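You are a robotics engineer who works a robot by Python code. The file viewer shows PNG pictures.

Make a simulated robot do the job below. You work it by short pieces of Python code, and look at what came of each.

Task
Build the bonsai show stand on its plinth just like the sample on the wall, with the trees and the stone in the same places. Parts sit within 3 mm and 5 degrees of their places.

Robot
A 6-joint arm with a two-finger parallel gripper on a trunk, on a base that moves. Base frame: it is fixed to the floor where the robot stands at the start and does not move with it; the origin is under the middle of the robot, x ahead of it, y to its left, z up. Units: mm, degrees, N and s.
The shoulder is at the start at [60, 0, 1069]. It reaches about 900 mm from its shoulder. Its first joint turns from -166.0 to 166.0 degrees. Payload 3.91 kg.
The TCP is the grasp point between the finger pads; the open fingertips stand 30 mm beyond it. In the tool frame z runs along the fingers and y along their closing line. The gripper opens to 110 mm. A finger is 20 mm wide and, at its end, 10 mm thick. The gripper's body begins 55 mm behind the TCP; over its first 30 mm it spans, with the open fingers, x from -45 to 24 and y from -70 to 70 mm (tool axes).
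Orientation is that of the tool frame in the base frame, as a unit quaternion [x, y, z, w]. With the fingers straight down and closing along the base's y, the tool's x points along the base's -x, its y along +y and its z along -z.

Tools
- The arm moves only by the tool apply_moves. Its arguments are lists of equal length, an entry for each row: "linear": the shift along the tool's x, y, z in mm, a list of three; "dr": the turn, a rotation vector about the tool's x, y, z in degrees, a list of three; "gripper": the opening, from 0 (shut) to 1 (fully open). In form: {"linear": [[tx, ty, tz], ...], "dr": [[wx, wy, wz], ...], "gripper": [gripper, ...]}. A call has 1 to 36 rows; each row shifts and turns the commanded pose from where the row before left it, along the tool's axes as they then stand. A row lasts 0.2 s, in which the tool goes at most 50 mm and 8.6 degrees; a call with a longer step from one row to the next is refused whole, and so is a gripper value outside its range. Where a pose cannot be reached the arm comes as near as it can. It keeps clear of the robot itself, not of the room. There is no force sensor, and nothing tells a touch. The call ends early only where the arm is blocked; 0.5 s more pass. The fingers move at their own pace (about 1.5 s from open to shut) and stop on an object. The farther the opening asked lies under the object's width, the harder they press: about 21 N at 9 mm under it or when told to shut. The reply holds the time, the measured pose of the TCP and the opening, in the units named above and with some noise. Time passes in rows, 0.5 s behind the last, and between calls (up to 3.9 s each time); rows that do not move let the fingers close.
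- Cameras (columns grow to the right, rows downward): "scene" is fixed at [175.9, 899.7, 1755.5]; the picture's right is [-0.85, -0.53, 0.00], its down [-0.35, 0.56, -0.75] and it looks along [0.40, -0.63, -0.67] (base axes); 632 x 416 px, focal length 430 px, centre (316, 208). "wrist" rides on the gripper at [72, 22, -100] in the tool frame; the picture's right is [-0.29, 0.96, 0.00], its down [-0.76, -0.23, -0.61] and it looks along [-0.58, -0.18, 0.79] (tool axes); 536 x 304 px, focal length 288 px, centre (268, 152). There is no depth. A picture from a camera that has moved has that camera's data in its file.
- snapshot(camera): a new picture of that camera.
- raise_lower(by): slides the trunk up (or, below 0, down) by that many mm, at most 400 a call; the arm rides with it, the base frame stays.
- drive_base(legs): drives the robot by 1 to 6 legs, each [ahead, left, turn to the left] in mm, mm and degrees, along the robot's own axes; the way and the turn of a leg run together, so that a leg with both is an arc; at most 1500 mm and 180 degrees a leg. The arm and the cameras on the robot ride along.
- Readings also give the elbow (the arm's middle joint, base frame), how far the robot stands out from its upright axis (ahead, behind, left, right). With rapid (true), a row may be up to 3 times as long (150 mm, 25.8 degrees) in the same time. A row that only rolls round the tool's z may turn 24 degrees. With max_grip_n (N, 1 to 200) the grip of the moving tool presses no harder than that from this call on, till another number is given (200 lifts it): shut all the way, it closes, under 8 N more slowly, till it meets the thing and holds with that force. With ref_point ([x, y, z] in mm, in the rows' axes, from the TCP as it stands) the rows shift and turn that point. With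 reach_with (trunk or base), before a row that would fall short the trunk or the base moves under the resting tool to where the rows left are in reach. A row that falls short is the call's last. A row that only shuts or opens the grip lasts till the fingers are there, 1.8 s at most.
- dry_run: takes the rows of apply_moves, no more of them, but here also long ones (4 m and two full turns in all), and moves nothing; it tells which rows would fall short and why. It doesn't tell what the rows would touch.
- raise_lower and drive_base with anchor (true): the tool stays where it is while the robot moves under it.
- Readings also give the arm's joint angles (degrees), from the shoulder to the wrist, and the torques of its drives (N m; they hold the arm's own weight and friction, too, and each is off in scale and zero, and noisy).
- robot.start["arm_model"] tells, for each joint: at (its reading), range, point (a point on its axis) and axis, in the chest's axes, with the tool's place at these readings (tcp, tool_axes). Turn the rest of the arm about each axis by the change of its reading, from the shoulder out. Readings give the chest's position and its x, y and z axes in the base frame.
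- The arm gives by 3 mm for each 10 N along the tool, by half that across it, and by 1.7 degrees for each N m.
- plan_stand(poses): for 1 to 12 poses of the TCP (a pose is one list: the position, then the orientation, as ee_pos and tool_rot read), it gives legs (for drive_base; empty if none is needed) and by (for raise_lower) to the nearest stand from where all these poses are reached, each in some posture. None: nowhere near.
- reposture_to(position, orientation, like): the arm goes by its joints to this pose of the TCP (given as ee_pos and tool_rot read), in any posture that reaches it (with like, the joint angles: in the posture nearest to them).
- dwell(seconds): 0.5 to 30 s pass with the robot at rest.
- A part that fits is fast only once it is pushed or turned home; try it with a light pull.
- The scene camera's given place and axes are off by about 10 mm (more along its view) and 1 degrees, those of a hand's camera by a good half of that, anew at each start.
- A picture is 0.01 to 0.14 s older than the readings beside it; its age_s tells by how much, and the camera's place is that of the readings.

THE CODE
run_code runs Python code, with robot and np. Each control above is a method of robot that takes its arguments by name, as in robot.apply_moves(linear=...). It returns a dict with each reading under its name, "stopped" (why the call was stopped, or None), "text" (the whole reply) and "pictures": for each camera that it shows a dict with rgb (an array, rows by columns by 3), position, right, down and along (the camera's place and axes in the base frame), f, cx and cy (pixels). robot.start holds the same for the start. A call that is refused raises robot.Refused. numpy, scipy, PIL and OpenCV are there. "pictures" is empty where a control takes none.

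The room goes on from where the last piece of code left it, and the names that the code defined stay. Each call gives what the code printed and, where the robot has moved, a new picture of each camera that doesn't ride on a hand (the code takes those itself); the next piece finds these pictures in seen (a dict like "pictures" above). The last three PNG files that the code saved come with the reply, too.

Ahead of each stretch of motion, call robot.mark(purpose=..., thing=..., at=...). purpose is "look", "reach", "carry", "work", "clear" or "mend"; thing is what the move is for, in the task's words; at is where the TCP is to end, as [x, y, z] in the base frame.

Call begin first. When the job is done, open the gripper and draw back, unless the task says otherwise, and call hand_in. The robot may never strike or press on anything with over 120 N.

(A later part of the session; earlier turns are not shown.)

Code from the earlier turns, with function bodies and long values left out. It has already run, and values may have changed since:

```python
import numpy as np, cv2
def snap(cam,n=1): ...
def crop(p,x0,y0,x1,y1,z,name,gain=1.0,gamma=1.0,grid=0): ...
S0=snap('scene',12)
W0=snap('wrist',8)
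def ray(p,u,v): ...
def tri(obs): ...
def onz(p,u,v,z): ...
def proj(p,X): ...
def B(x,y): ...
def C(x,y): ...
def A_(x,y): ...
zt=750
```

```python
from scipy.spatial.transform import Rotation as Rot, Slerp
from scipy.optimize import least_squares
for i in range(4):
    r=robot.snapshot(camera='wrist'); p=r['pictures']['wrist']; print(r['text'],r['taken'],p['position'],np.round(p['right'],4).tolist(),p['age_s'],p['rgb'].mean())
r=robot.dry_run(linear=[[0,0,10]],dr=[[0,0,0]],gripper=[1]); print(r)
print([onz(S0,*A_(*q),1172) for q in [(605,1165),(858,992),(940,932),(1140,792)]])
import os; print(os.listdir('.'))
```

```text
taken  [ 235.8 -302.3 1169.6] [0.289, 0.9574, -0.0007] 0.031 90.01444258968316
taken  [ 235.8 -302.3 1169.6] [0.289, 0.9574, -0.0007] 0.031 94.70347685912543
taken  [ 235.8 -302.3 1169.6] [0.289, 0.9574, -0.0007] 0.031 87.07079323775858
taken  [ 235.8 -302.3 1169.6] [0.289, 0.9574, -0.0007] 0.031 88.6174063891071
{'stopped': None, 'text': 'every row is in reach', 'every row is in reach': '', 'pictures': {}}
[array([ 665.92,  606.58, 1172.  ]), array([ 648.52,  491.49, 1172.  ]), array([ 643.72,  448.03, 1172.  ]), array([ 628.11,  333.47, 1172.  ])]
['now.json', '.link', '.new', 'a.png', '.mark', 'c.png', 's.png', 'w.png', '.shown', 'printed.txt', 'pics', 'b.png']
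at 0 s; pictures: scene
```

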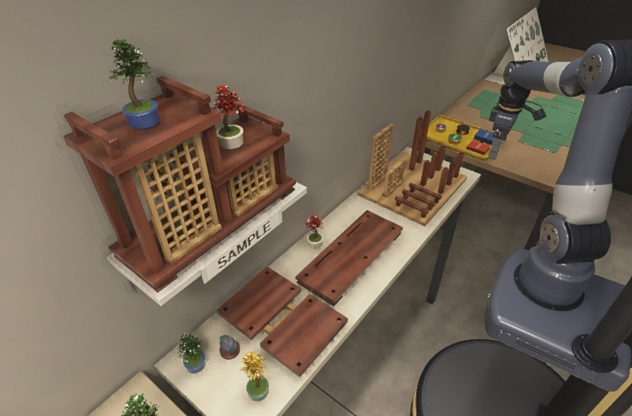

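```python
lib=r'''
import numpy as np, cv2, pickle
from PIL import Image
from scipy.spatial.transform import Rotation as Rot, Slerp
from scipy.optimize import least_squares
AM=robot.start['arm_model']
def rv(v): return Rot.from_rotvec(np.radians(np.array(v,float))).as_matrix()
def Rz(a): return rv([0,0,a])
def Ry(a): return rv([0,a,0])
def Rx(a): return rv([a,0,0])
RDOWN=np.diag([-1.,1,-1])
def Rdown(yaw,pitch=0,roll=0):
    # pitch>0: fingers lean toward the heading (yaw); camera is on the near/lower side unless roll=180
    return Rz(yaw)@Ry(-pitch)@RDOWN@Rz(roll)
def fk(q):
    pts=[np.array(p,float) for p in AM['point']]; ax=[np.array(a,float) for a in AM['axis']]
    R=np.eye(3);t=np.zeros(3);out=[]
    for i in range(7):
        out.append(R@pts[i]+t)
        if np.linalg.norm(ax[i])<.5: continue
        Ri=rv(ax[i]/np.linalg.norm(ax[i])*(q[i]-AM['at'][i]))
        t=R@(pts[i]-Ri@pts[i])+t; R=R@Ri
    return R@np.array(AM['tcp'])+t, R@np.array(AM['tool_axes']).T, np.array(out)
IDX=[0,1,3,4,5,6]
def ik(P,R,q0,chest,head=0):
    Pc=Rz(-head)@(np.array(P,float)-np.array(chest,float)); Rc=Rz(-head)@R
    lo=np.array([AM['range'][i][0] for i in IDX]);hi=np.array([AM['range'][i][1] for i in IDX])
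    def f(x):
        q=np.zeros(7);q[IDX]=x;p,r,_=fk(q)
        return np.r_[p-Pc,200*Rot.from_matrix(Rc.T@r).as_rotvec()]
    s=least_squares(f,np.clip(np.array(q0,float)[IDX],lo+.01,hi-.01),bounds=(lo,hi),max_nfev=40)
    q=np.zeros(7);q[IDX]=s.x
    return q,np.linalg.norm(s.fun)
class St: pass
def rd(r):
    ST.last=r; ST.P=np.array(r['ee_pos'],float); ST.R=Rot.from_quat(r['tool_rot']).as_matrix(); ST.q=np.array(r['joint angles']); ST.gap=r['finger_gap']
    ST.chest=np.array(r['chest position']); ca=np.array(r['chest axes']); ST.head=np.degrees(np.arctan2(ca[0][1],ca[0][0]))
    ST.log.append(dict(t=r['clock'],P=ST.P,R=ST.R,Pc=ST.Pc.copy(),Rc=ST.Rc.copy(),q=ST.q,tq=r['joint torques'],gap=ST.gap))
def err():
    return ST.P-ST.Pc, np.degrees(Rot.from_matrix(ST.R@ST.Rc.T).as_rotvec())
def rep():
    e,a=err(); print('t',ST.last['clock'],'P',ST.P,'meas-cmd',e,a,'gap',ST.gap,'q',ST.q,'stopped',ST.last['stopped'])
def plan(wps,v=40.,w=7.5,blend=25.,acc=22.,start=None,vend=None):
    """wps: list of (P,R,g[,vmax]); returns per-row poses. Corners are rounded, speed ramps up and down."""
    P0,R0,g0=start if start else (ST.Pc,ST.Rc,ST.g)
    Ps=[np.array(P0,float)];Rs=[R0];gs=[g0];vs=[]
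    for wp in wps:
        Ps.append(np.array(wp[0],float) if wp[0] is not None else Ps[-1]);Rs.append(wp[1] if wp[1] is not None else Rs[-1]);gs.append(wp[2] if len(wp)>2 and wp[2] is not None else gs[-1]);vs.append(wp[3] if len(wp)>3 else v)
    n=len(wps)
    ang=[np.degrees(Rot.from_matrix(Rs[i].T@Rs[i+1]).magnitude()) for i in range(n)]
    L=[max(np.linalg.norm(Ps[i+1]-Ps[i]),ang[i]*v/w,1e-3) for i in range(n)]
    S=np.r_[0,np.cumsum(L)]; sl=Slerp(S,Rot.from_matrix(np.array(Rs))); PA=np.array(Ps)
    lin=lambda s: np.array([np.interp(s,S,PA[:,k]) for k in range(3)])
    def pos(s):
        for i in range(1,n):
            b=min(blend,L[i-1]/2,L[i]/2)
            if abs(s-S[i])<b:
                u=(s-S[i]+b)/(2*b); return (1-u)**2*lin(S[i]-b)+2*u*(1-u)*PA[i]+u*u*lin(S[i]+b)
        return lin(s)
    ss=np.linspace(0,S[-1],max(int(S[-1]*2),20)); ds=ss[1]-ss[0]
    vm=np.array([vs[min(np.searchsorted(S,s,side='right')-1,n-1)] for s in ss],float)
    vm[0]=vm[-1]=min(2.,vm[0],vm[-1])
    for i in range(1,len(ss)): vm[i]=min(vm[i],np.sqrt(vm[i-1]**2+2*acc*ds))
    for i in range(len(ss)-2,-1,-1): vm[i]=min(vm[i],np.sqrt(vm[i+1]**2+2*acc*ds))
    T=np.r_[0,np.cumsum(ds/((vm[1:]+vm[:-1])/2))]; N=max(1,int(np.ceil(T[-1]-1e-6)))
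    out=[]
    for k in range(1,N+1):
        s=min(np.interp(T[-1]*k/N,T,ss),S[-1]); out.append((pos(s),sl([s]).as_matrix()[0],float(np.interp(s,S,gs))))
    out[-1]=(Ps[-1],Rs[-1],gs[-1])
    return out
def rows(poses,start=None):
    P,R=start if start else (ST.Pc,ST.Rc);lin=[];dr=[];g=[]
    for p,r,gg in poses:
        lin.append((R.T@(p-P)).tolist());dr.append(np.degrees(Rot.from_matrix(R.T@r).as_rotvec()).tolist());g.append(float(np.clip(gg,0,1)));P,R=p,r
    return dict(linear=lin,dr=dr,gripper=g)
def run(poses,quiet=False,check=True,**kw):
    for i in range(0,len(poses),36):
        ch=poses[i:i+36]; a=rows(ch)
        if check:
            d=robot.dry_run(**a)
            if 'every row is in reach' not in d['text']: raise RuntimeError(d['text'])
        r=robot.apply_moves(**a,**kw)
        ST.Pc,ST.Rc,ST.g=ch[-1][0].copy(),ch[-1][1].copy(),ch[-1][2]; rd(r)
        if r['stopped']:
            print(r['text']); raise RuntimeError('stopped: '+str(r['stopped']))
    if not quiet: rep()
    return r
def go(*wps,quiet=False,kw={},**k): return run(plan(list(wps),**k),quiet=quiet,**kw)
def grip(mm,**kw): return run([(ST.Pc,ST.Rc,mm/110.)],check=False,**kw)
def G(mm): return mm/110.
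def mark(purpose,thing,at): robot.mark(purpose=purpose,thing=thing,at=[float(round(x,1)) for x in at])
'''
open('lib1.py','w').write(lib); exec(lib)
ST=St(); ST.log=[]; ST.Pc=np.array(robot.start['ee_pos'],float); ST.Rc=RDOWN.copy(); ST.g=1.0; rd(robot.start)
print(repr(robot.start['tool_rot']),repr(robot.start['ee_pos']))
print(fk(ST.q))
for P in [(570,-492,1000),(570,-492,1100),(650,-290,980),(625,236,900),(625,236,1000),(590,-83,1100)]:
    for ch in [(0,0,1069),(60,-130,1069)]:
        print(P,ch,ik(P,Rdown(-6),ST.q,ch))
```

```text
[0.0, 1.0, 0.0, 0.0] [306.9, -323.8, 1069.9]
(array([ 306.05, -323.21,    1.34]), array([[-1.,  0.,  0.],
       [ 0.,  1., -0.],
       [-0., -0., -1.]]), array([[  59.8 ,    0.2 , -165.5 ],
       [  59.8 ,    0.2 ,    0.2 ],
       [  83.37,  -30.78,  102.21],
       [ 121.4 ,  -80.72,  350.94],
       [ 176.19, -152.66,  285.57],
       [ 306.04, -323.13,  206.34],
       [ 306.01, -323.12,  136.34]]))
(570, -492, 1000) (0, 0, 1069) (array([ 43.96,  78.06,   0.  ,   2.  ,  -0.  ,  96.64, -37.96]), np.float64(16.19959371994443))
(570, -492, 1000) (60, -130, 1069) (array([ 38.81,  50.58,   0.  ,  54.91,   0.  ,  74.52, -32.81]), np.float64(1.8433062797903076e-13))
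(570, -492, 1100) (0, 0, 1069) (array([ 43.96,  70.15,   0.  ,   2.  ,  -0.  , 100.89, -37.97]), np.float64(34.37564636151383))
(570, -492, 1100) (60, -130, 1069) (array([ 38.81,  46.35,   0.  ,  44.89,   0.  ,  88.77, -32.81]), np.float64(2.132076694177901e-12))
(650, -290, 980) (0, 0, 1069) (array([ 26.17,  67.39,   0.  ,  26.37,   0.01,  86.25, -20.18]), np.float64(3.1062677059065596e-12))
(650, -290, 980) (60, -130, 1069) (array([ 16.8 ,  48.22,   0.  ,  62.93,   0.01,  68.86, -10.81]), np.float64(1.0767541005175872e-13))
(625, 236, 900) (0, 0, 1069) (array([-22.66,  63.47,   0.  ,  48.54,   0.02,  67.99,  28.65]), np.float64(1.4607280948343294e-13))
(625, 236, 900) (60, -130, 1069) (array([-35.92,  65.38,   0.  ,  44.63,   0.02,  69.99,  41.91]), np.float64(3.695853614637809e-13))
(625, 236, 1000) (0, 0, 1069) (array([-22.65,  56.6 ,   0.  ,  43.72,   0.02,  79.68,  28.65]), np.float64(2.162469915452911e-13))
(625, 236, 1000) (60, -130, 1069) (array([-35.91,  58.79,   0.  ,  39.56,   0.02,  81.64,  41.91]), np.float64(4.883957711929435e-13))
(590, -83, 1100) (0, 0, 1069) (array([ 8.91, 39.05,  0.  , 57.12,  0.01, 83.84, -2.91]), np.float64(1.2407080252631401e-12))
(590, -83, 1100) (60, -130, 1069) (array([-5.69, 28.91,  0.  , 72.77,  0.01, 78.32, 11.68]), np.float64(1.3518009958895535e-13))
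at 0 s; pictures: none, as the robot has not moved
```

```python
lib2=r'''
# ---------- box models and edge fitting ----------
CORN=np.array([[i,j,k] for i in(-1,1) for j in(-1,1) for k in(-1,1)],float)
EDG=[(a,b) for a in range(8) for b in range(a+1,8) if np.abs(CORN[a]-CORN[b]).sum()==2]
def box(R,t,lo,hi,use=True,name=''):
    lo=np.array(lo,float);hi=np.array(hi,float)
    return dict(R=R,c=R@((lo+hi)/2)+t,h=np.abs(hi-lo)/2,use=use,name=name)
def bcorn(b): return (CORN*b['h'])@b['R'].T+b['c']
def hidden(o,X,boxes,eps=0.6):
    D=X-o;Ln=np.linalg.norm(D,axis=1);D=D/Ln[:,None];hid=np.zeros(len(X),bool)
    for b in boxes:
        oo=(o-b['c'])@b['R'];dd=D@b['R'];dd=np.where(np.abs(dd)<1e-9,1e-9,dd);h=b['h']-0.03
        t1=(-h-oo)/dd;t2=(h-oo)/dd;tn=np.minimum(t1,t2).max(1);tf=np.maximum(t1,t2).min(1)
        hid|=(tn<tf)&(tn<Ln-eps)&(tf>0)
    return hid
def samples(p,boxes,step=2.5,margin=1.5):
    out=[];o=np.array(p['position'],float)
    for bi,b in enumerate(boxes):
        if not b['use']: continue
        c=bcorn(b); ol=(o-b['c'])@b['R']
        for ei,(a,e) in enumerate(EDG):
            if b['use'] is not True and not b['use'](CORN[a],CORN[e]): continue
            if min((c[a]-o)@p['along'],(c[e]-o)@p['along'])<20: continue
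            m=(CORN[a]+CORN[e])/2; nv=sum(1 for k in range(3) if m[k]!=0 and ol[k]*m[k]>b['h'][k])
            if nv==0: continue
            uv=proj(p,c[[a,e]]);Lp=np.linalg.norm(uv[1]-uv[0])
            if Lp<2*margin+.5: continue
            n=min(max(1,int((Lp-2*margin)/step)),150)
            for s in (margin+(np.arange(n)+.5)*(Lp-2*margin)/n)/Lp: out.append((bi,a,e,s,nv))
    if not out: return np.zeros((0,5))
    out=np.array(out);X,_=spts(boxes,out);uv=proj(p,X);H,W=p['rgb'].shape[:2]
    ok=(uv[:,0]>3)&(uv[:,0]<W-4)&(uv[:,1]>3)&(uv[:,1]<H-4)&~hidden(o,X,boxes+p.get('occ',[]))
    if p.get('mask') is not None:
        ui=np.clip(np.round(uv).astype(int),0,[W-1,H-1]);ok&=~p['mask'][ui[:,1],ui[:,0]]
    return out[ok]
def spts(boxes,sm):
    C=np.array([bcorn(b) for b in boxes]);bi=sm[:,0].astype(int);A=C[bi,sm[:,1].astype(int)];E=C[bi,sm[:,2].astype(int)]
    return A+(E-A)*sm[:,3:4],(E-A)/np.linalg.norm(E-A,axis=1)[:,None]
def findedge(p,uv,nrm,rng,thr=4.):
    ts=np.arange(-rng-1,rng+1.01,0.25);tg=np.c_[-nrm[:,1],nrm[:,0]];im=p['rgb'].astype(np.float32);pr=0
    for k in(-.7,0,.7):
        q=uv[:,None,:]+nrm[:,None,:]*ts[None,:,None]+k*tg[:,None,:]
        pr=pr+cv2.remap(im,q[...,0].astype(np.float32),q[...,1].astype(np.float32),cv2.INTER_CUBIC,borderMode=cv2.BORDER_REPLICATE)/3
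    g=np.linalg.norm(pr[:,4:]-pr[:,:-4],axis=2);tt=ts[2:-2]
    pk=(g[:,1:-1]>=g[:,:-2])&(g[:,1:-1]>g[:,2:])
    sc=np.where(pk,g[:,1:-1]*np.exp(-.5*(tt[1:-1]/(rng*.8))**2),0);j=sc.argmax(1)+1;i=np.arange(len(uv))
    a,b,c=g[i,j-1],g[i,j],g[i,j+1];off=tt[j]+.25*np.clip(.5*(a-c)/(a-2*b+c-1e-9),-1,1)
    return off,np.where((sc.max(1)>0)&(b>thr),b,0)
def measure(p,boxes,rng,thr=4.,step=2.5):
    sm=samples(p,boxes,step)
    if len(sm)==0: return None
    X,T=spts(boxes,sm);uv=proj(p,X);t=proj(p,X+T*.5)-uv;t/=np.linalg.norm(t,axis=1)[:,None];n=np.c_[-t[:,1],t[:,0]]
    off,g=findedge(p,uv,n,rng,thr);ok=g>0
    w=np.minimum(g/25,1)*np.where(sm[:,4]==2,.5,1)
    return sm[ok],(uv+n*off[:,None])[ok],n[ok],w[ok]
def fit(model,par,free,rngs=(4,2.5,1.5,1.5),prior={},thr=4.,step=2.5,verbose=True,extra=None):
    """model(par)-> list of (picture, boxes). prior: name->(mean,sigma)"""
    par=dict(par)
    for rng in rngs:
        ms=[measure(p,b,rng,thr,step) for p,b in model(par)]
        def f(x):
            q=dict(par);q.update(zip(free,x));r=[]
            for (p,b),m in zip(model(q),ms):
                if m is None or len(m[0])==0: continue
                d=((proj(p,spts(b,m[0])[0])-m[1])*m[2]).sum(1);c=max(.35,rng/4)
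                r.append(m[3]*np.sign(d)*c*np.sqrt(np.log1p((d/c)**2))/.4)
            r.append(np.array([(q[k]-v[0])/v[1] for k,v in prior.items() if k in free]))
            if extra: r.append(np.ravel(extra(q)))
            return np.concatenate(r)
        x0=np.array([par[k] for k in free],float)
        s=least_squares(lambda d:f(x0+d),np.zeros(len(free)),jac=lambda d:(lambda f0:np.array([(f(x0+d+1e-3*e)-f0)/1e-3 for e in np.eye(len(d))]).T)(f(x0+d)),max_nfev=10)
        par.update(zip(free,x0+s.x))
    sd=np.sqrt(np.diag(np.linalg.pinv(s.jac.T@s.jac)))
    if verbose:
        res=[np.median(np.abs(((proj(p,spts(b,m[0])[0])-m[1])*m[2]).sum(1))) if m is not None and len(m[0]) else -1 for (p,b),m in zip(model(par),ms)]
        print('n',[0 if m is None else len(m[0]) for m in ms],'med',np.array(res));print('  '.join('%s=%.2f(%.2f)'%(k,par[k],e) for k,e in zip(free,sd)))
    return par
def overlay(p,boxes,win=None,z=3,name='a.png',gamma=.8,pts=None,col=(0,255,255)):
    H,W=p['rgb'].shape[:2];x0,y0,x1,y1=win or (0,0,W,H);im=crop(p,x0,y0,x1,y1,z,None,gamma=gamma)
    sm=samples(p,boxes,step=1.,margin=0.) if boxes else []
    if len(sm):
        for u,v in proj(p,spts(boxes,sm)[0]): cv2.circle(im,(int(round((u-x0+.5)*z-.5)),int(round((v-y0+.5)*z-.5))),1 if z>4 else 0,col,-1)
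    if pts is not None:
        for u,v in proj(p,np.array(pts,float)): cv2.circle(im,(int(round((u-x0+.5)*z-.5)),int(round((v-y0+.5)*z-.5))),1,(255,255,0),-1)
    if name: Image.fromarray(im).save(name)
    return im
def camadj(p,d):
    q=dict(p);Rm=rv(d[3:6]);q['position']=np.array(p['position'])+np.array(d[:3])
    for k in('right','down','along'): q[k]=Rm@np.array(p[k])
    return q
'''
open('lib2.py','w').write(lib2); exec(lib2)
# sample in its own frame: u across (toward the wall +), v along (+ = tall bay), w up from plinth top
def sample_boxes(q):
    R=Rz(q['yaw'])@Rx(q['rx'])@Ry(q['ry']);t=np.array([q['x'],q['y'],q['z']]);bs=[]
    bs.append(box(R,t,(-q['pw'],-q['pl'],-q['pt']),(q['pw'],q['pl'],0),name='plinth'))
    a=q['a'];h1=q['h1'];H=q['H'];T=q['T'];pu=q['pu']
    for u in(-pu,pu):
        bs.append(box(R,t,(u-a,160-a,0),(u+a,160+a,H)))
        bs.append(box(R,t,(u-a,-a,0),(u+a,a,h1)));bs.append(box(R,t,(u-a,-160-a,0),(u+a,-160+a,h1)));bs.append(box(R,t,(u-a,-a,h1+T),(u+a,a,H)))
    bs.append(box(R,t,(-q['sw'],-80-q['sl'],h1),(q['sw'],-80+q['sl'],h1+T)));bs.append(box(R,t,(-q['sw'],80-q['sl'],H),(q['sw'],80+q['sl'],H+T)))
    for v,z in((160,H+T),(0,H+T),(-160,h1+T)):
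        bs.append(box(R,t,(-q['rl'],v-q['rw'],z+q['r0']),(q['rl'],v+q['rw'],z+q['r1'])))
        for u in(-pu,pu): bs.append(box(R,t,(u-q['fw'],v-q['fw'],z),(u+q['fw'],v+q['fw'],z+q['r0'])))
    for v,h in((80,q['lh']),(-80,q['lh2'])):
        bs.append(box(R,t,(q['lu']-4,v-q['lw'],8),(q['lu']+4,v+q['lw'],h),use=False));bs.append(box(R,t,(q['lu']-9,v-q['lw'],0),(q['lu']+9,v+q['lw'],8),use=False))
    return bs
sp=dict(x=707,y=466,z=1170,yaw=-6,rx=0,ry=0,pw=68,pl=183,pt=14,a=9,h1=100,H=216,T=16,pu=48,sw=64,sl=98,rl=62,rw=5,r0=16,r1=26,fw=7,lu=-50,lw=57,lh=205,lh2=92)
man=[(lambda q:(-q['pw'],q['pl'],0),(530,1275)),(lambda q:(q['pw'],q['pl'],0),(293,1088)),(lambda q:(-q['pw'],-q['pl'],0),(1228,752)),
(lambda q:(-q['sw'],80+q['sl'],q['H']+q['T']),(305,688)),(lambda q:(q['sw'],80+q['sl'],q['H']+q['T']),(70,535)),(lambda q:(-q['sw'],80-q['sl'],q['H']+q['T']),(852,405)),
(lambda q:(-q['sw'],80+q['sl'],q['H']),(325,728)),(lambda q:(-q['sw'],80-q['sl'],q['H']),(858,448)),
(lambda q:(-q['sw'],-80+q['sl'],q['h1']+q['T']),(820,748)),(lambda q:(-q['sw'],-80-q['sl'],q['h1']+q['T']),(1196,520)),
(lambda q:(-q['sw'],-80+q['sl'],q['h1']),(828,785)),(lambda q:(-q['sw'],-80-q['sl'],q['h1']),(1198,555)),
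(lambda q:(-57,169,0),(530,1218)),(lambda q:(-57,9,0),(880,968)),(lambda q:(39,169,0),(378,1092))]
fr=['x','y','z','yaw','rx','ry','pw','pl','h1','H','T','sw','sl']
def f(x):
    q=dict(sp);q.update(zip(fr,x));R=Rz(q['yaw'])@Rx(q['rx'])@Ry(q['ry']);t=np.array([q['x'],q['y'],q['z']])
    return np.concatenate([proj(S0,R@np.array(m(q))+t)-A_(*uv) for m,uv in man])
s=least_squares(f,[sp[k] for k in fr]);sp.update(zip(fr,s.x));print(dict(zip(fr,s.x.round(1))),np.abs(s.fun).max())
sp=fit(lambda q:[(S0,sample_boxes(q))],sp,fr+['pt','a','pu','rl','rw','r0','r1','fw'],rngs=(2,1.5,1.2))
overlay(S0,sample_boxes(sp),(50,30,320,310),5);
```

```text
{'x': np.float64(704.8), 'y': np.float64(463.1), 'z': np.float64(1170.1), 'yaw': np.float64(-6.3), 'rx': np.float64(0.5), 'ry': np.float64(1.2), 'pw': np.float64(72.5), 'pl': np.float64(184.8), 'h1': np.float64(102.2), 'H': np.float64(219.8), 'T': np.float64(15.3), 'sw': np.float64(64.0), 'sl': np.float64(99.1)} 1.4199865066804591
n [1055] med [0.14]
x=702.17(0.58)  y=465.37(0.40)  z=1172.45(0.70)  yaw=-6.73(0.06)  rx=0.38(0.05)  ry=0.92(0.10)  pw=70.42(0.32)  pl=186.70(0.23)  h1=102.13(0.44)  H=219.39(0.52)  T=16.26(0.22)  sw=64.98(0.27)  sl=98.02(0.18)  pt=14.52(0.44)  a=8.78(0.05)  pu=47.39(0.22)  rl=66.69(2.37)  rw=6.57(0.25)  r0=21.08(0.39)  r1=21.09(0.28)  fw=6.65(0.14)
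at 0 s; pictures: a.png
```

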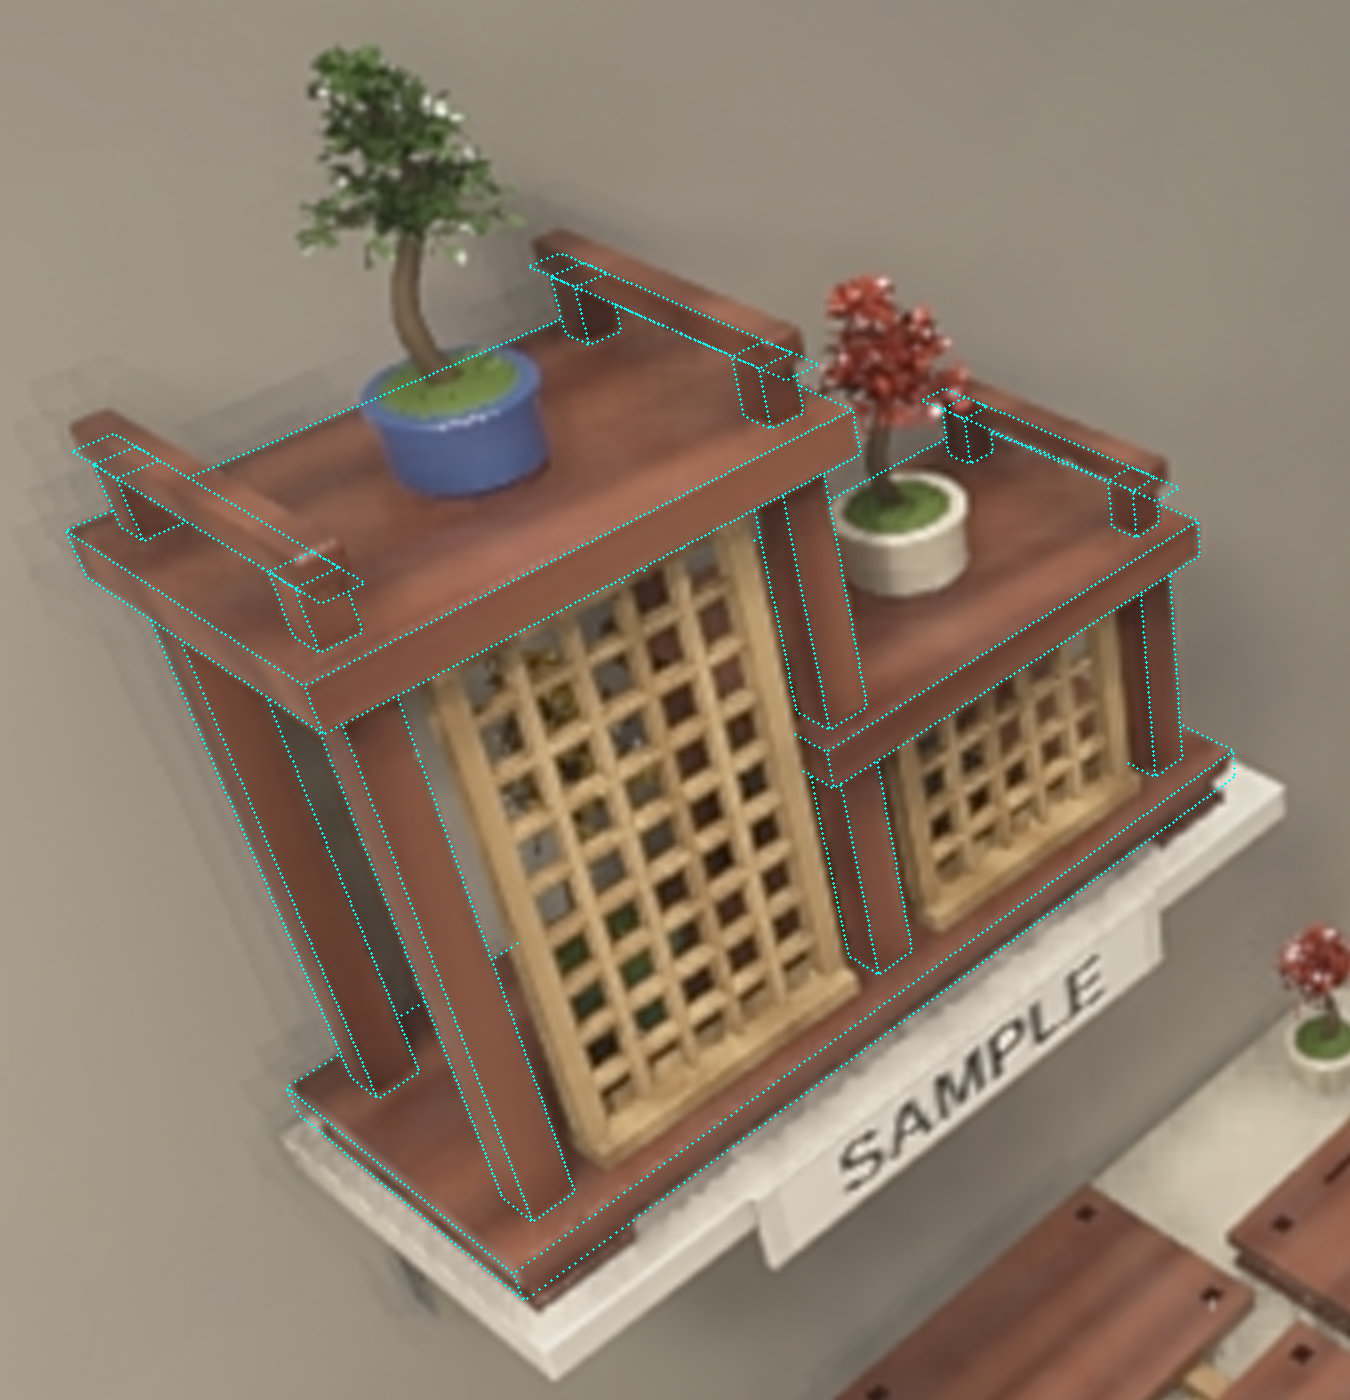

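```python
lib3=r'''
VIEWS={}
def wsnap(name,n=8):
    p=snap('wrist',n); p['Pc']=ST.Pc.copy();p['Rc']=ST.Rc.copy();p['Pm']=ST.P.copy();p['Rm']=ST.R.copy();p['gap']=ST.gap;p['q']=ST.q.copy();p['chest']=ST.chest.copy()
    VIEWS[name]=p; return p
def drive(legs,anchor=False):
    r=robot.drive_base(legs=legs,anchor=True) if anchor else robot.drive_base(legs=legs)
    rd(r); ST.Pc=ST.P.copy(); ST.Rc=ST.R.copy(); print(r['text']); return r
'''
open('lib3.py','w').write(lib3); exec(lib3)
W0.update(Pc=ST.Pc.copy(),Rc=ST.Rc.copy(),Pm=ST.P.copy(),Rm=ST.R.copy(),gap=110.,q=ST.q.copy(),chest=ST.chest.copy());VIEWS['w0']=W0
mark('reach','long post',(362,-434,1070))
r=drive([[55,-110,0]])
print(repr(r['tool_rot']))
p=wsnap('w1'); print(p['position'],p['right'],p['down'],p['along'])
crop(p,0,0,536,304,3,'a.png',gamma=.8);
```

```text
clock: 1.5
ee_pos: [362.3, -433.8, 1068.8]
tool_rot: [-0.001, 1.0, 0.0, 0.0]
finger_gap: 110.1
joint angles: [52.7, 20.9, 0.0, 89.4, 0.0, 69.7, -52.7]
joint torques: [-0.5, -10.64, 0.18, -6.33, 0.07, 0.06, 0.0]
elbow: [181.0, -193.9, 1418.5]
trunk travel left (down, up): [-509.0, 81.0]
robot x, y, heading: [52.2, -109.5, 0.2]
stands out: [361.0, 296.0, 296.0, 394.0]
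chest position: [54.1, -110.8, 1068.2]
chest axes: [[1.0, 0.0016, -0.0003], [-0.0016, 1.0, 0.0003], [0.0003, -0.0003, 1.0]]
[-0.001, 1.0, 0.0, 0.0]
[ 290.4 -412.7 1169.8] [0.29 0.96 0.  ] [ 0.76 -0.23  0.61] [ 0.58 -0.17 -0.79]
at 2 s; pictures: scene, a.png
```

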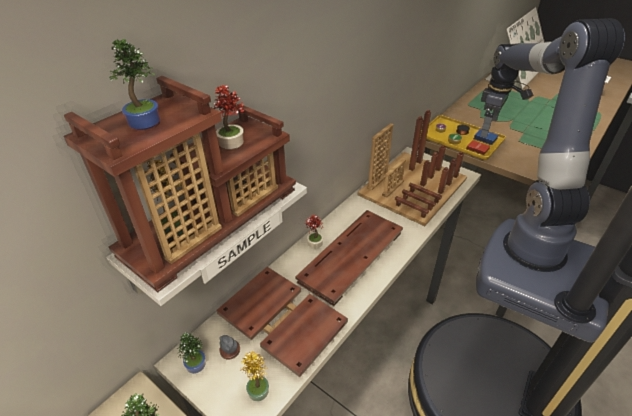

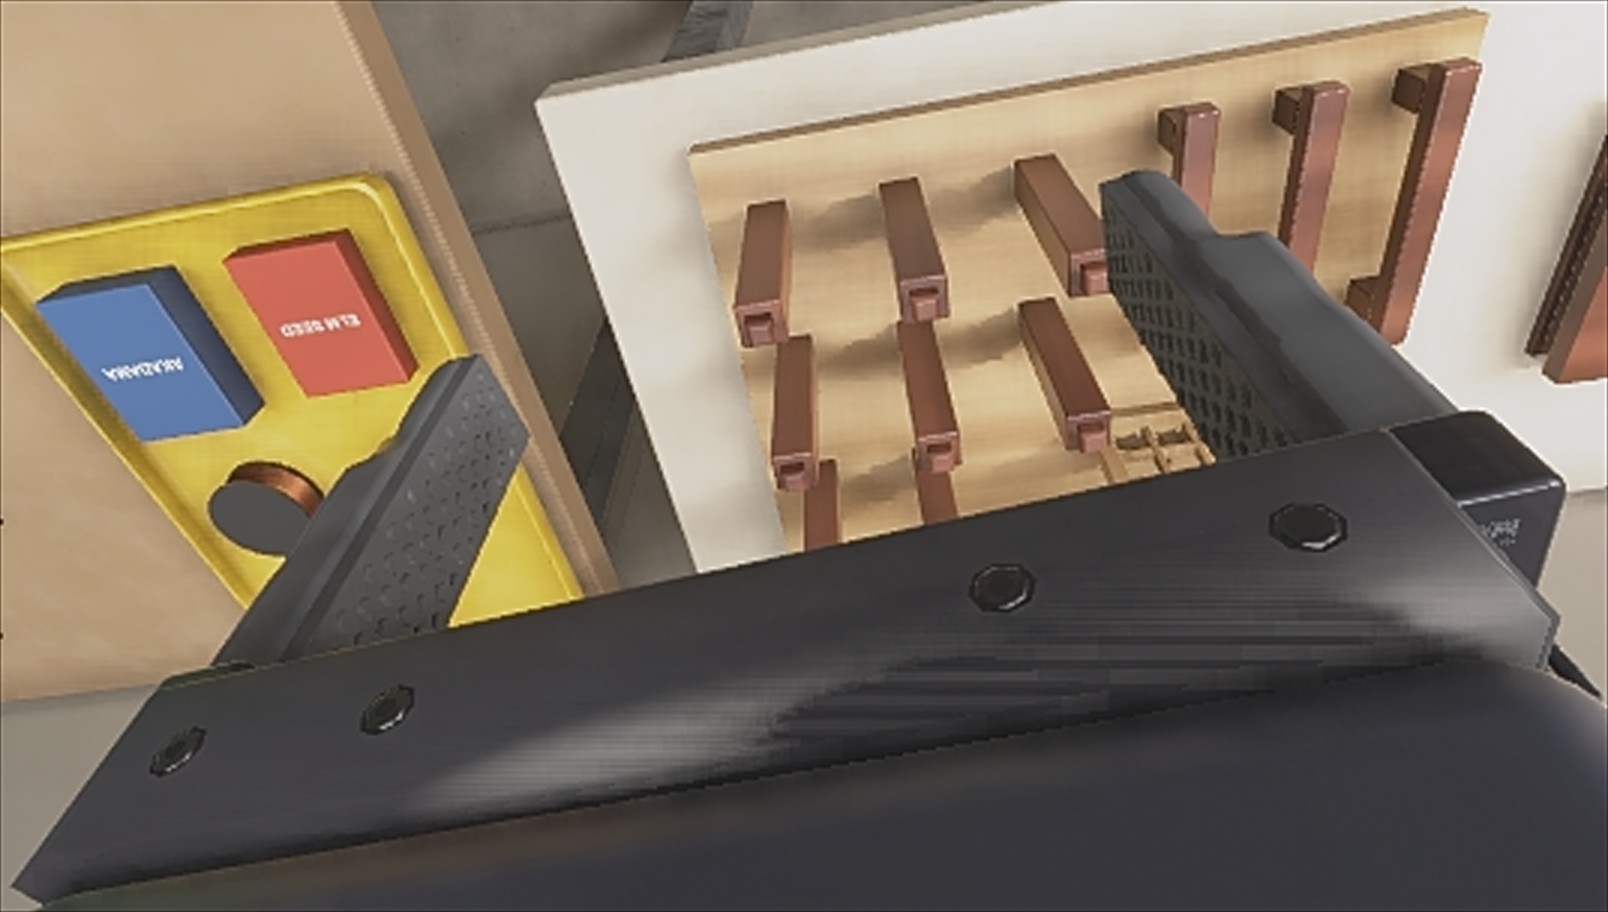

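```python
ST.Pc=np.array([361.8,-434.2,1069.7]); ST.Rc=Rdown(0.1)
mark('reach','long post',(520,-440,1085))
go(((520,-440,1085),Rdown(-6),G(60)))
p=wsnap('w2'); print(p['position'],p['right'].tolist(),p['down'].tolist(),p['along'].tolist())
print(ST.Rc.T@(p['position']-ST.Pc), ST.R.T@(p['position']-ST.P))
crop(p,0,0,536,304,3,'a.png',gamma=.8);
```

```text
t 3.7 P [ 520.8 -440.2 1084.3] meas-cmd [ 0.8 -0.2 -0.7] [-0.11  0.01  0.27] gap 59.8 q [ 39.1  37.3   0.   62.3  -0.2  80.2 -33.3] stopped None
[ 452.8 -412.1 1184.3] [0.38430000000000003, 0.9231999999999998, -0.0017999999999999997] [0.7342, -0.3044, 0.6069] [0.5598, -0.23449999999999996, -0.7948]
[ 69.75  20.72 -99.3 ] [  70.46   20.97 -100.05]
at 4 s; pictures: scene, a.png
```

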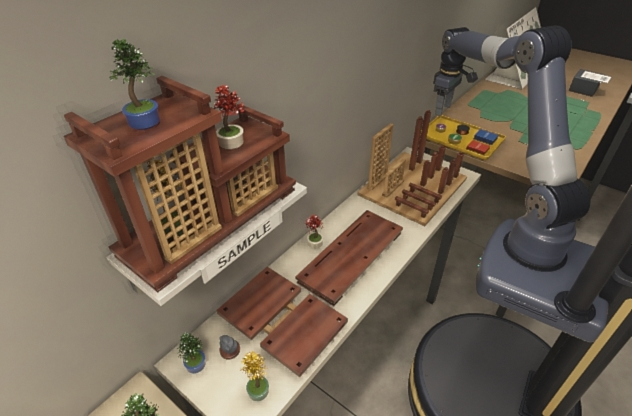

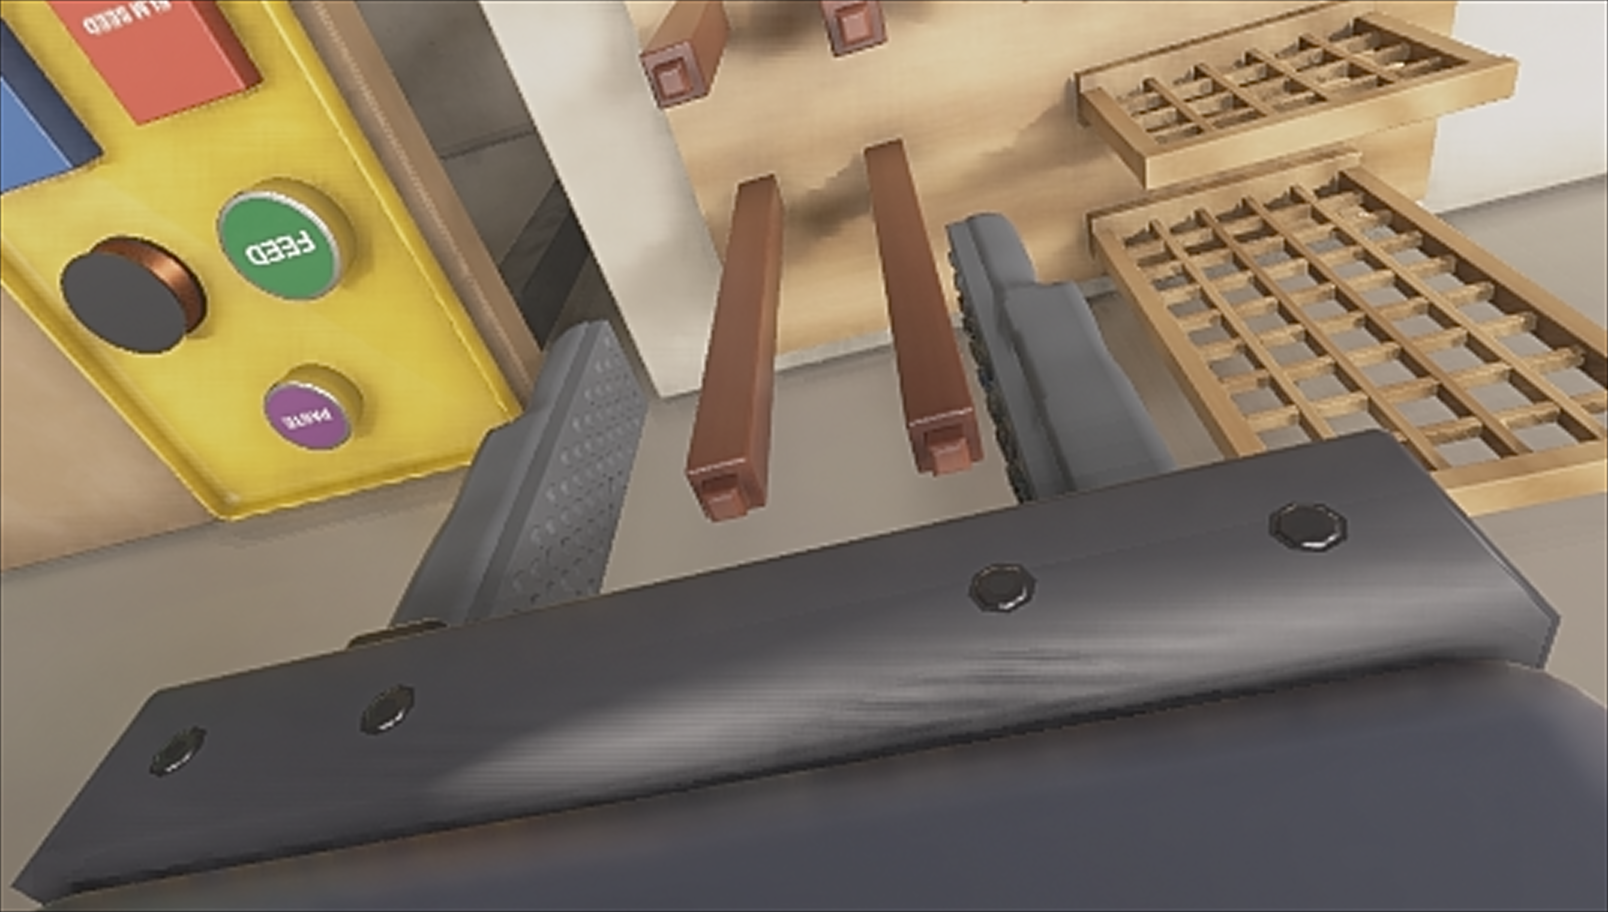

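```python
def Z(x,y,z=3,x0=0,y0=0): return (x0+(x+.5)/z-.5,y0+(y+.5)/z-.5)
w0,w1,w2=VIEWS['w0'],VIEWS['w1'],VIEWS['w2']
for a,b in zip([(260,432),(438,406),(630,381)],[(760,331),(928,306),(1092,279)]): print(tri([(w0,*Z(*a,4,120,60)),(w1,*Z(*b))]))
for a,b in zip([(795,476),(940,457)],[(670,78),(857,21)]): print(tri([(w1,*Z(*a)),(w2,*Z(*b))]))
print('table',tri([(w0,*Z(38,131,4,120,60)),(w1,*Z(536,101))]))
print('rack',tri([(w0,*Z(218,191,4,120,60)),(w1,*Z(690,155))]))
lib4=r'''
TM=np.array([71.7,21.7,-100.]); _al=np.array([-0.5807,-0.1756,0.7949]);_al/=np.linalg.norm(_al);_ri=np.array([_al[1],-_al[0],0]);_ri/=np.linalg.norm(_ri)
RM=np.c_[_ri,np.cross(_al,_ri),_al]
def toolpose(p):
    Rc=np.c_[p['right'],p['down'],p['along']];R1=Rot.from_matrix(Rc@RM.T);R=Rot.from_matrix(np.array([R1.as_matrix(),p['Rm']])).mean(weights=[2,1]).as_matrix()
    return (p['position']-R@TM+p['Pm'])/2,R
BODY=np.zeros((304,536),np.uint8);cv2.fillPoly(BODY,[np.array([[0,290],[50,225],[115,207],[150,203],[462,139],[500,132],[526,158],[526,215],[535,225],[535,303],[0,303]])],1);BODY=BODY>0
BODY[:2]=True
def fingers(P,R,gap,use=False,m=1.5):
    bs=[]
    for s in(-1,1):
        bs.append(box(R,P,(-10-m,s*(gap/2-m),0),(10+m,s*(gap/2+10+m),30+m),use=use));bs.append(box(R,P,(-10-m,s*(gap/2-m),-60),(10+m,s*(gap/2+20+m),6+m),use=False))
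    return bs
CAL=dict(mx=0,my=0,mz=0,ma=0,mb=0,mc=0,mf=0)
def wcam(p,q=None,name=None):
    if isinstance(p,str): name=p;p=VIEWS[p]
    q=q or {};g=lambda k:q.get(k,CAL.get(k,0.))
    if 'T' not in p: p['T']=toolpose(p)
    P,R=p['T']
    if name: P=P+np.array([g(name+k) for k in'xyz']);R=rv([g(name+k) for k in'abc'])@R
    Rc=R@RM@rv([g('ma'),g('mb'),g('mc')])
    return dict(rgb=p['rgb'],position=P+R@(TM+[g('mx'),g('my'),g('mz')]),right=Rc[:,0],down=Rc[:,1],along=Rc[:,2],f=p['f']+g('mf'),cx=p['cx']-.5,cy=p['cy']-.5,mask=BODY,occ=fingers(P,R,p['gap']),P=P,R=R)
def vprior(names,sp=.3,sa=.05):
    d={}
    for n in names:
        for k in'xyz': d[n+k]=(0,sp)
        for k in'abc': d[n+k]=(0,sa)
    return d
MPRI=dict(mx=(0,4),my=(0,4),mz=(0,4),ma=(0,.6),mb=(0,.6),mc=(0,.6))
'''
open('lib4.py','w').write(lib4); exec(lib4)
for n in VIEWS:
    p=VIEWS[n];P,R=toolpose(p);print(n,P-p['Pc'],p['position']-R@TM-p['Pm'],np.degrees(Rot.from_matrix(R@p['Rc'].T).as_rotvec()))
c=wcam('w2');overlay(c,fingers(c['P'],c['R'],60,True,0),(100,50,420,230),5,'a.png',gamma=.6)
c=wcam('w1');overlay(c,fingers(c['P'],c['R'],110,True,0),(50,30,510,240),4,'b.png',gamma=.6);
```

```text
(array([ 433.96, -472.91,  890.25]), [0.6954304578752362, 0.6954304578752459])
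(array([ 437.49, -412.26,  895.78]), [1.7010530598621405, 1.7010530598621731])
(array([ 447.74, -354.42,  890.54]), [0.5052077130592885, 0.5052077130593553])
(array([ 501.58, -479.62,  892.62]), [0.09403038179035589, 0.09403038179018859])
(array([ 509.  , -419.74,  892.58]), [0.9675350916779335, 0.9675350916778548])
table (array([ 357.82, -555.63,  774.45]), [0.28012980820429245, 0.28012980820431604])
rack (array([ 395.26, -497.01,  786.68]), [0.7525600606405954, 0.7525600606404528])
w0 [ 0.3  -0.11 -0.15] [ 0.6  -0.22 -0.29] [-0.03  0.    0.02]
w1 [-0.05 -0.16  0.51] [-0.09 -0.32  1.02] [ 0.03 -0.02  0.07]
w2 [ 1.36 -0.63 -0.69] [ 1.13 -0.87  0.03] [-0.1   0.02  0.24]
at 4 s; pictures: a.png, b.png
```

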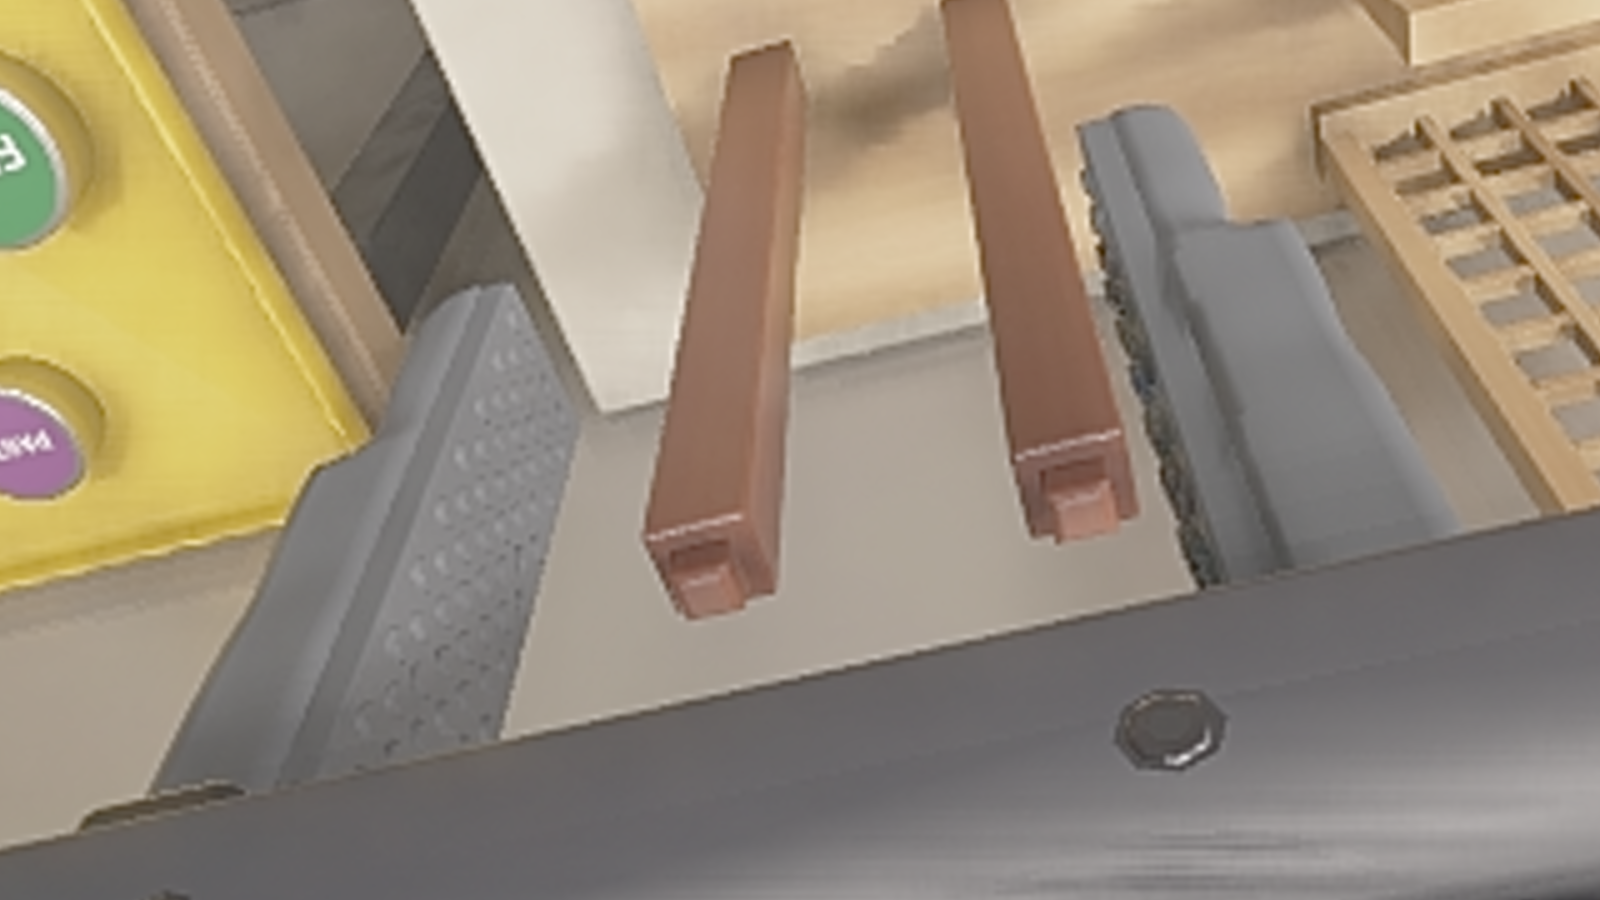

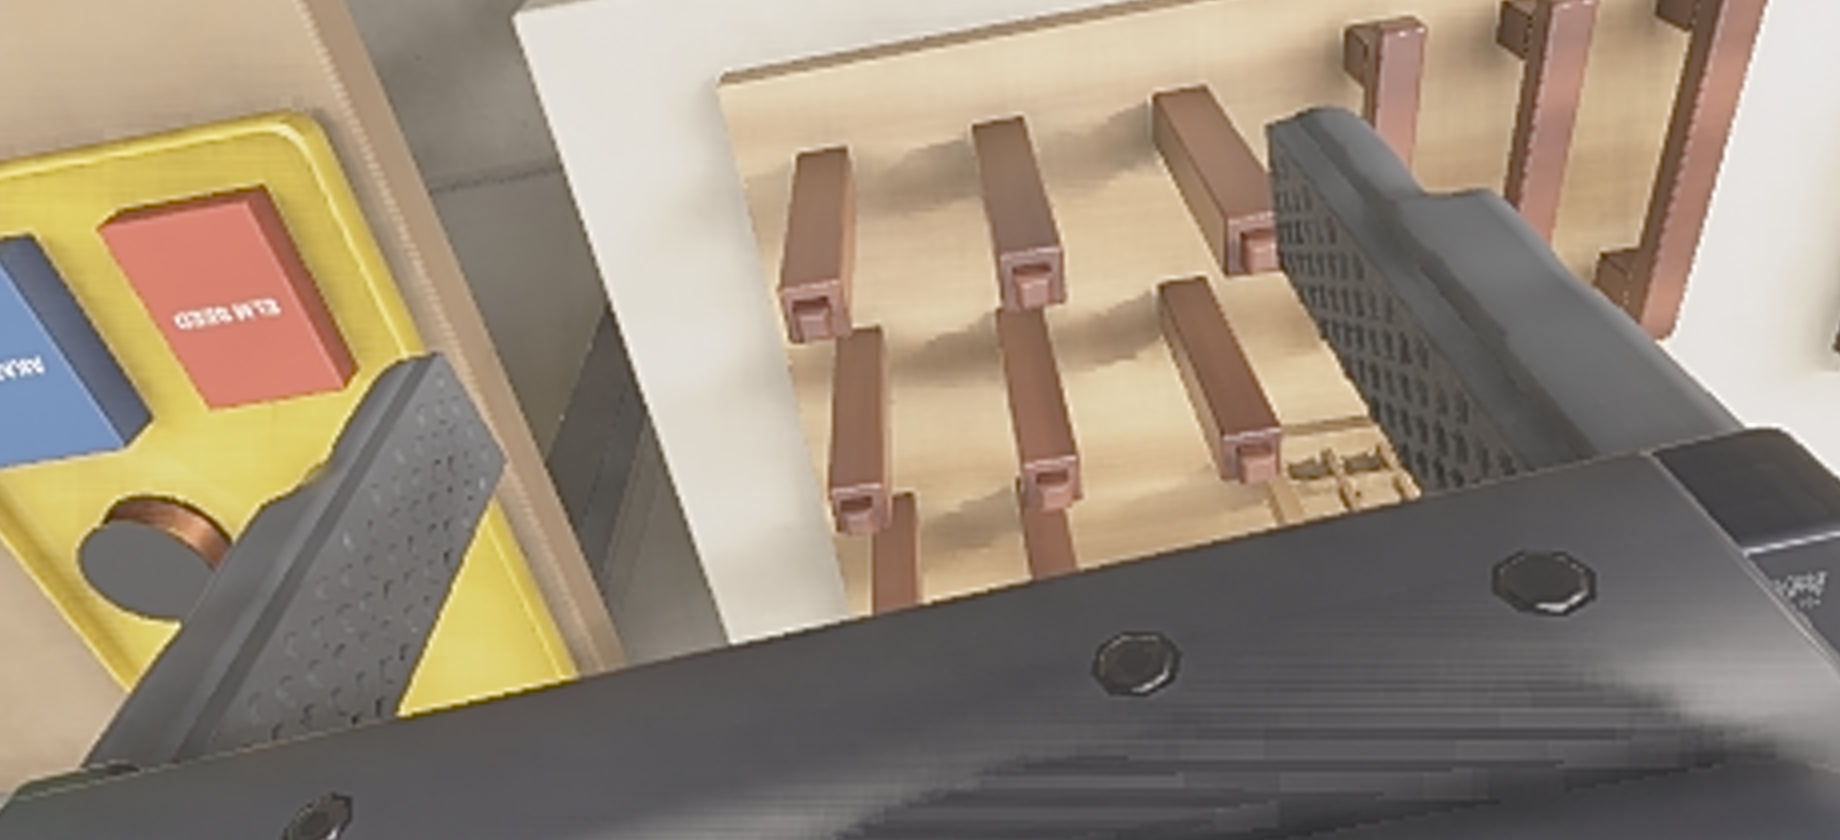

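```python
FP=[('w1',(10,-55,30),Z(440,353,4,50,30)),('w1',(-10,-55,30),Z(505,465,4,50,30)),('w1',(10,55,30),Z(1268,127,4,50,30)),
    ('w2',(10,-30,30),Z(515,285,5,100,50)),('w2',(-10,-30,30),Z(582,412,5,100,50)),('w2',(10,30,30),Z(1077,127,5,100,50))]
def fres(q):
    out=[]
    for n,X,uv in FP:
        c=wcam(n,q);X=np.array(X,float);X[0]*=q.get('fw',10)/10;X[2]=q.get('fz',30);out.append(proj(c,c['P']+c['R']@X)-uv)
    return np.array(out)
print(fres({}))
# posts: index 0-2 front row (from -y), 3-5 middle row, 6-7 long
def post_boxes(R,t,h,q,use=True,lower=False):
    a=q['a'];b=q['b'];bs=[box(R,t,(-a,-a,0),(a,a,h),use=use),box(R,t,(-b,-b,h),(b,b,h+q['tt']),use=False)]
    return bs
def rack_boxes(q,which=range(8)):
    R=Rz(q['ryaw']);t=np.array([q['rx'],q['ry'],q['rz']])
    top=lambda a,b:a[2]>0 and b[2]>0
    bs=[box(R,t,(0,0,-q['rt']),(q['rw'],q['rl'],0),use=top)]
    bs.append(box(Rz(q['tyaw']),np.array([q['tx'],q['ty'],q['rz']-q['rt']]),(0,0,-25),(q['tw'],1200,0),use=top))
    for i in which:
        bs+=post_boxes(Rz(q['ryaw']+q['p%da'%i]),np.array([q['p%dx'%i],q['p%dy'%i],q['rz']]),q['h1'] if i<6 else q['H'],q)
    return bs
rp=dict(rx=395,ry=-497,rz=786,ryaw=-6.5,rt=12,rw=262,rl=326,tx=358,ty=-555.6,tyaw=-6.5,tw=315,a=8.7,b=5,tt=7,h1=100,H=216)
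for i,(u,v) in enumerate([(36,28),(36,88),(36,148),(106,28),(106,88),(106,148),(186,28),(186,88)]):
    X=Rz(-6.5)@[u,v,0]+[395,-497,0];rp['p%dx'%i],rp['p%dy'%i],rp['p%da'%i]=X[0],X[1],0
def PT(i,dx,dy,dz):
    def g(q):
        h=q['h1'] if i<6 else q['H'];z={0:0,1:h,2:h+q['tt']}[dz]
        return np.array([q['p%dx'%i],q['p%dy'%i],q['rz']+z])+Rz(q['ryaw'])@[dx*q['a'],dy*q['a'],0]
    return g
RK=lambda u,v:(lambda q:Rz(q['ryaw'])@[u*q['rw'],v*q['rl'],0]+[q['rx'],q['ry'],q['rz']])
TB=lambda u:(lambda q:Rz(q['ryaw'])@[u*q['tw'],0,0]+[q['tx'],q['ty'],q['rz']-q['rt']])
b1=lambda x,y:Z(x,y,4,50,30);a2=lambda x,y:Z(x,y,5,100,50);c0=lambda x,y:Z(x,y,4,120,60)
obs=[('w1',PT(0,-1,-1,0),b1(797,153)),('w1',PT(0,-1,1,0),b1(847,146)),('w1',PT(0,-1,-1,1),b1(781,291)),('w1',PT(0,-1,1,1),b1(838,282)),
('w1',PT(1,-1,-1,0),b1(972,125)),('w1',PT(1,-1,1,0),b1(1023,116)),('w1',PT(1,-1,-1,1),b1(1001,255)),('w1',PT(1,-1,1,1),b1(1059,247)),
('w1',PT(2,-1,-1,0),b1(1153,94)),('w1',PT(2,-1,1,0),b1(1204,85)),('w1',PT(2,-1,-1,1),b1(1229,219)),
('w1',PT(3,-1,1,0),b1(881,326)),('w1',PT(3,-1,-1,1),b1(831,490)),('w1',PT(3,-1,1,1),b1(881,481)),
('w1',PT(4,-1,-1,0),b1(997,311)),('w1',PT(4,-1,-1,1),b1(1023,465)),('w1',PT(4,-1,1,1),b1(1076,456)),
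('w1',PT(5,-1,-1,0),b1(1158,283)),('w1',PT(5,-1,1,0),b1(1205,276)),('w1',PT(5,-1,-1,1),b1(1223,436)),('w1',PT(5,-1,1,1),b1(1278,427)),
('w1',PT(6,-1,1,0),b1(913,492)),
('w2',PT(6,-1,-1,0),a2(731,58)),('w2',PT(6,-1,1,0),a2(791,41)),('w2',PT(6,-1,-1,1),a2(645,540)),('w2',PT(6,-1,1,1),a2(745,514)),('w2',PT(6,1,1,1),a2(777,591)),
('w2',PT(7,-1,-1,0),Z(864,149)),('w2',PT(7,-1,1,0),Z(901,139)),('w2',PT(7,-1,-1,1),a2(1013,456)),('w2',PT(7,-1,1,1),a2(1124,428)),('w2',PT(7,1,1,1),a2(1139,512)),
('w2',PT(3,0,0,2),Z(670,78)),('w2',PT(4,0,0,2),Z(857,21)),('w1',PT(3,0,0,2),Z(795,476)),('w1',PT(4,0,0,2),Z(940,457)),
('w0',PT(0,-1,-1,0),c0(292,246)),('w0',PT(0,-1,1,0),c0(336,239)),('w0',PT(1,-1,-1,0),c0(444,222)),('w0',PT(1,-1,1,0),c0(489,215)),('w0',PT(2,-1,-1,0),c0(599,198)),('w0',PT(2,-1,1,0),c0(645,191)),
('w0',PT(0,-1,-1,1),c0(230,408)),('w0',PT(1,-1,-1,1),c0(414,381)),('w0',PT(2,-1,-1,1),c0(602,353)),('w0',PT(2,-1,1,1),c0(657,345)),
('w0',RK(0,0),c0(218,191)),('w1',RK(0,0),b1(719,86)),('w1',RK(0,1),Z(1488,13)),('w0',TB(0),c0(38,131)),('w1',TB(0),b1(515,15)),('w2',TB(1),a2(604,413))]
pri={**MPRI,**vprior(['w0','w1','w2'])}
for k in pri: rp[k]=0.
fr=['rx','ry','rz','ryaw','rt','rl','tx','ty','tw','a','tt','h1','H']+['p%d%s'%(i,k) for i in range(8) for k in'xy']+list(pri)
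def f(x):
    q=dict(rp);q.update(zip(fr,x));cs={n:wcam(n,q) for n in['w0','w1','w2']}
    return np.r_[np.concatenate([(proj(cs[n],g(q))-uv)/.4 for n,g,uv in obs]),fres(q).ravel()/1.,[(q[k]-v[0])/v[1] for k,v in pri.items()]]
s=least_squares(f,[rp[k] for k in fr],loss='soft_l1');rp.update(zip(fr,s.x));sd=np.sqrt(np.diag(np.linalg.inv(s.jac.T@s.jac)))
print('  '.join('%s=%.2f(%.2f)'%(k,rp[k],e) for k,e in zip(fr,sd)));print(np.abs(s.fun).max(),np.std(s.fun));print(fres(rp))
```

```text
[[ 3.12  6.71]
 [ 4.42  7.28]
 [ 8.23  4.68]
 [ 3.5   6.02]
 [ 4.98 10.84]
 [ 6.43  5.8 ]]
rx=396.90(0.84)  ry=-493.03(0.77)  rz=795.83(1.88)  ryaw=-6.44(0.18)  rt=13.23(3.19)  rl=325.25(1.58)  tx=360.52(1.22)  ty=-551.65(1.63)  tw=314.83(1.57)  a=8.29(0.09)  tt=3.86(0.70)  h1=97.24(0.90)  H=213.48(1.73)  p0x=435.39(0.79)  p0y=-468.62(0.61)  p1x=441.97(0.81)  p1y=-409.19(0.59)  p2x=448.42(0.86)  p2y=-349.92(0.61)  p3x=504.29(0.87)  p3y=-476.41(0.66)  p4x=511.34(0.94)  p4y=-416.84(0.63)  p5x=517.63(1.01)  p5y=-358.03(0.72)  p6x=583.83(1.01)  p6y=-485.50(0.68)  p7x=590.45(1.06)  p7y=-426.12(0.57)  mx=-1.66(0.63)  my=2.30(0.41)  mz=-4.66(0.80)  ma=-0.05(0.21)  mb=0.11(0.11)  mc=-0.33(0.14)  w0x=0.05(0.29)  w0y=-0.16(0.33)  w0z=0.07(0.30)  w0a=-0.01(0.05)  w0b=-0.01(0.05)  w0c=-0.01(0.05)  w1x=-0.21(0.32)  w1y=0.13(0.28)  w1z=-0.02(0.29)  w1a=0.01(0.05)  w1b=0.01(0.05)  w1c=0.01(0.05)  w2x=0.13(0.33)  w2y=0.03(0.29)  w2z=-0.05(0.30)  w2a=-0.00(0.05)  w2b=0.00(0.05)  w2c=-0.00(0.05)
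4.178464710819981 0.7276542702388907
[[-0.18 -0.22]
 [ 0.86  0.36]
 [ 0.03 -0.52]
 [-0.66 -0.59]
 [ 0.65  4.18]
 [-0.38  0.12]]
at 4 s; pictures: none, as the robot has not moved
```

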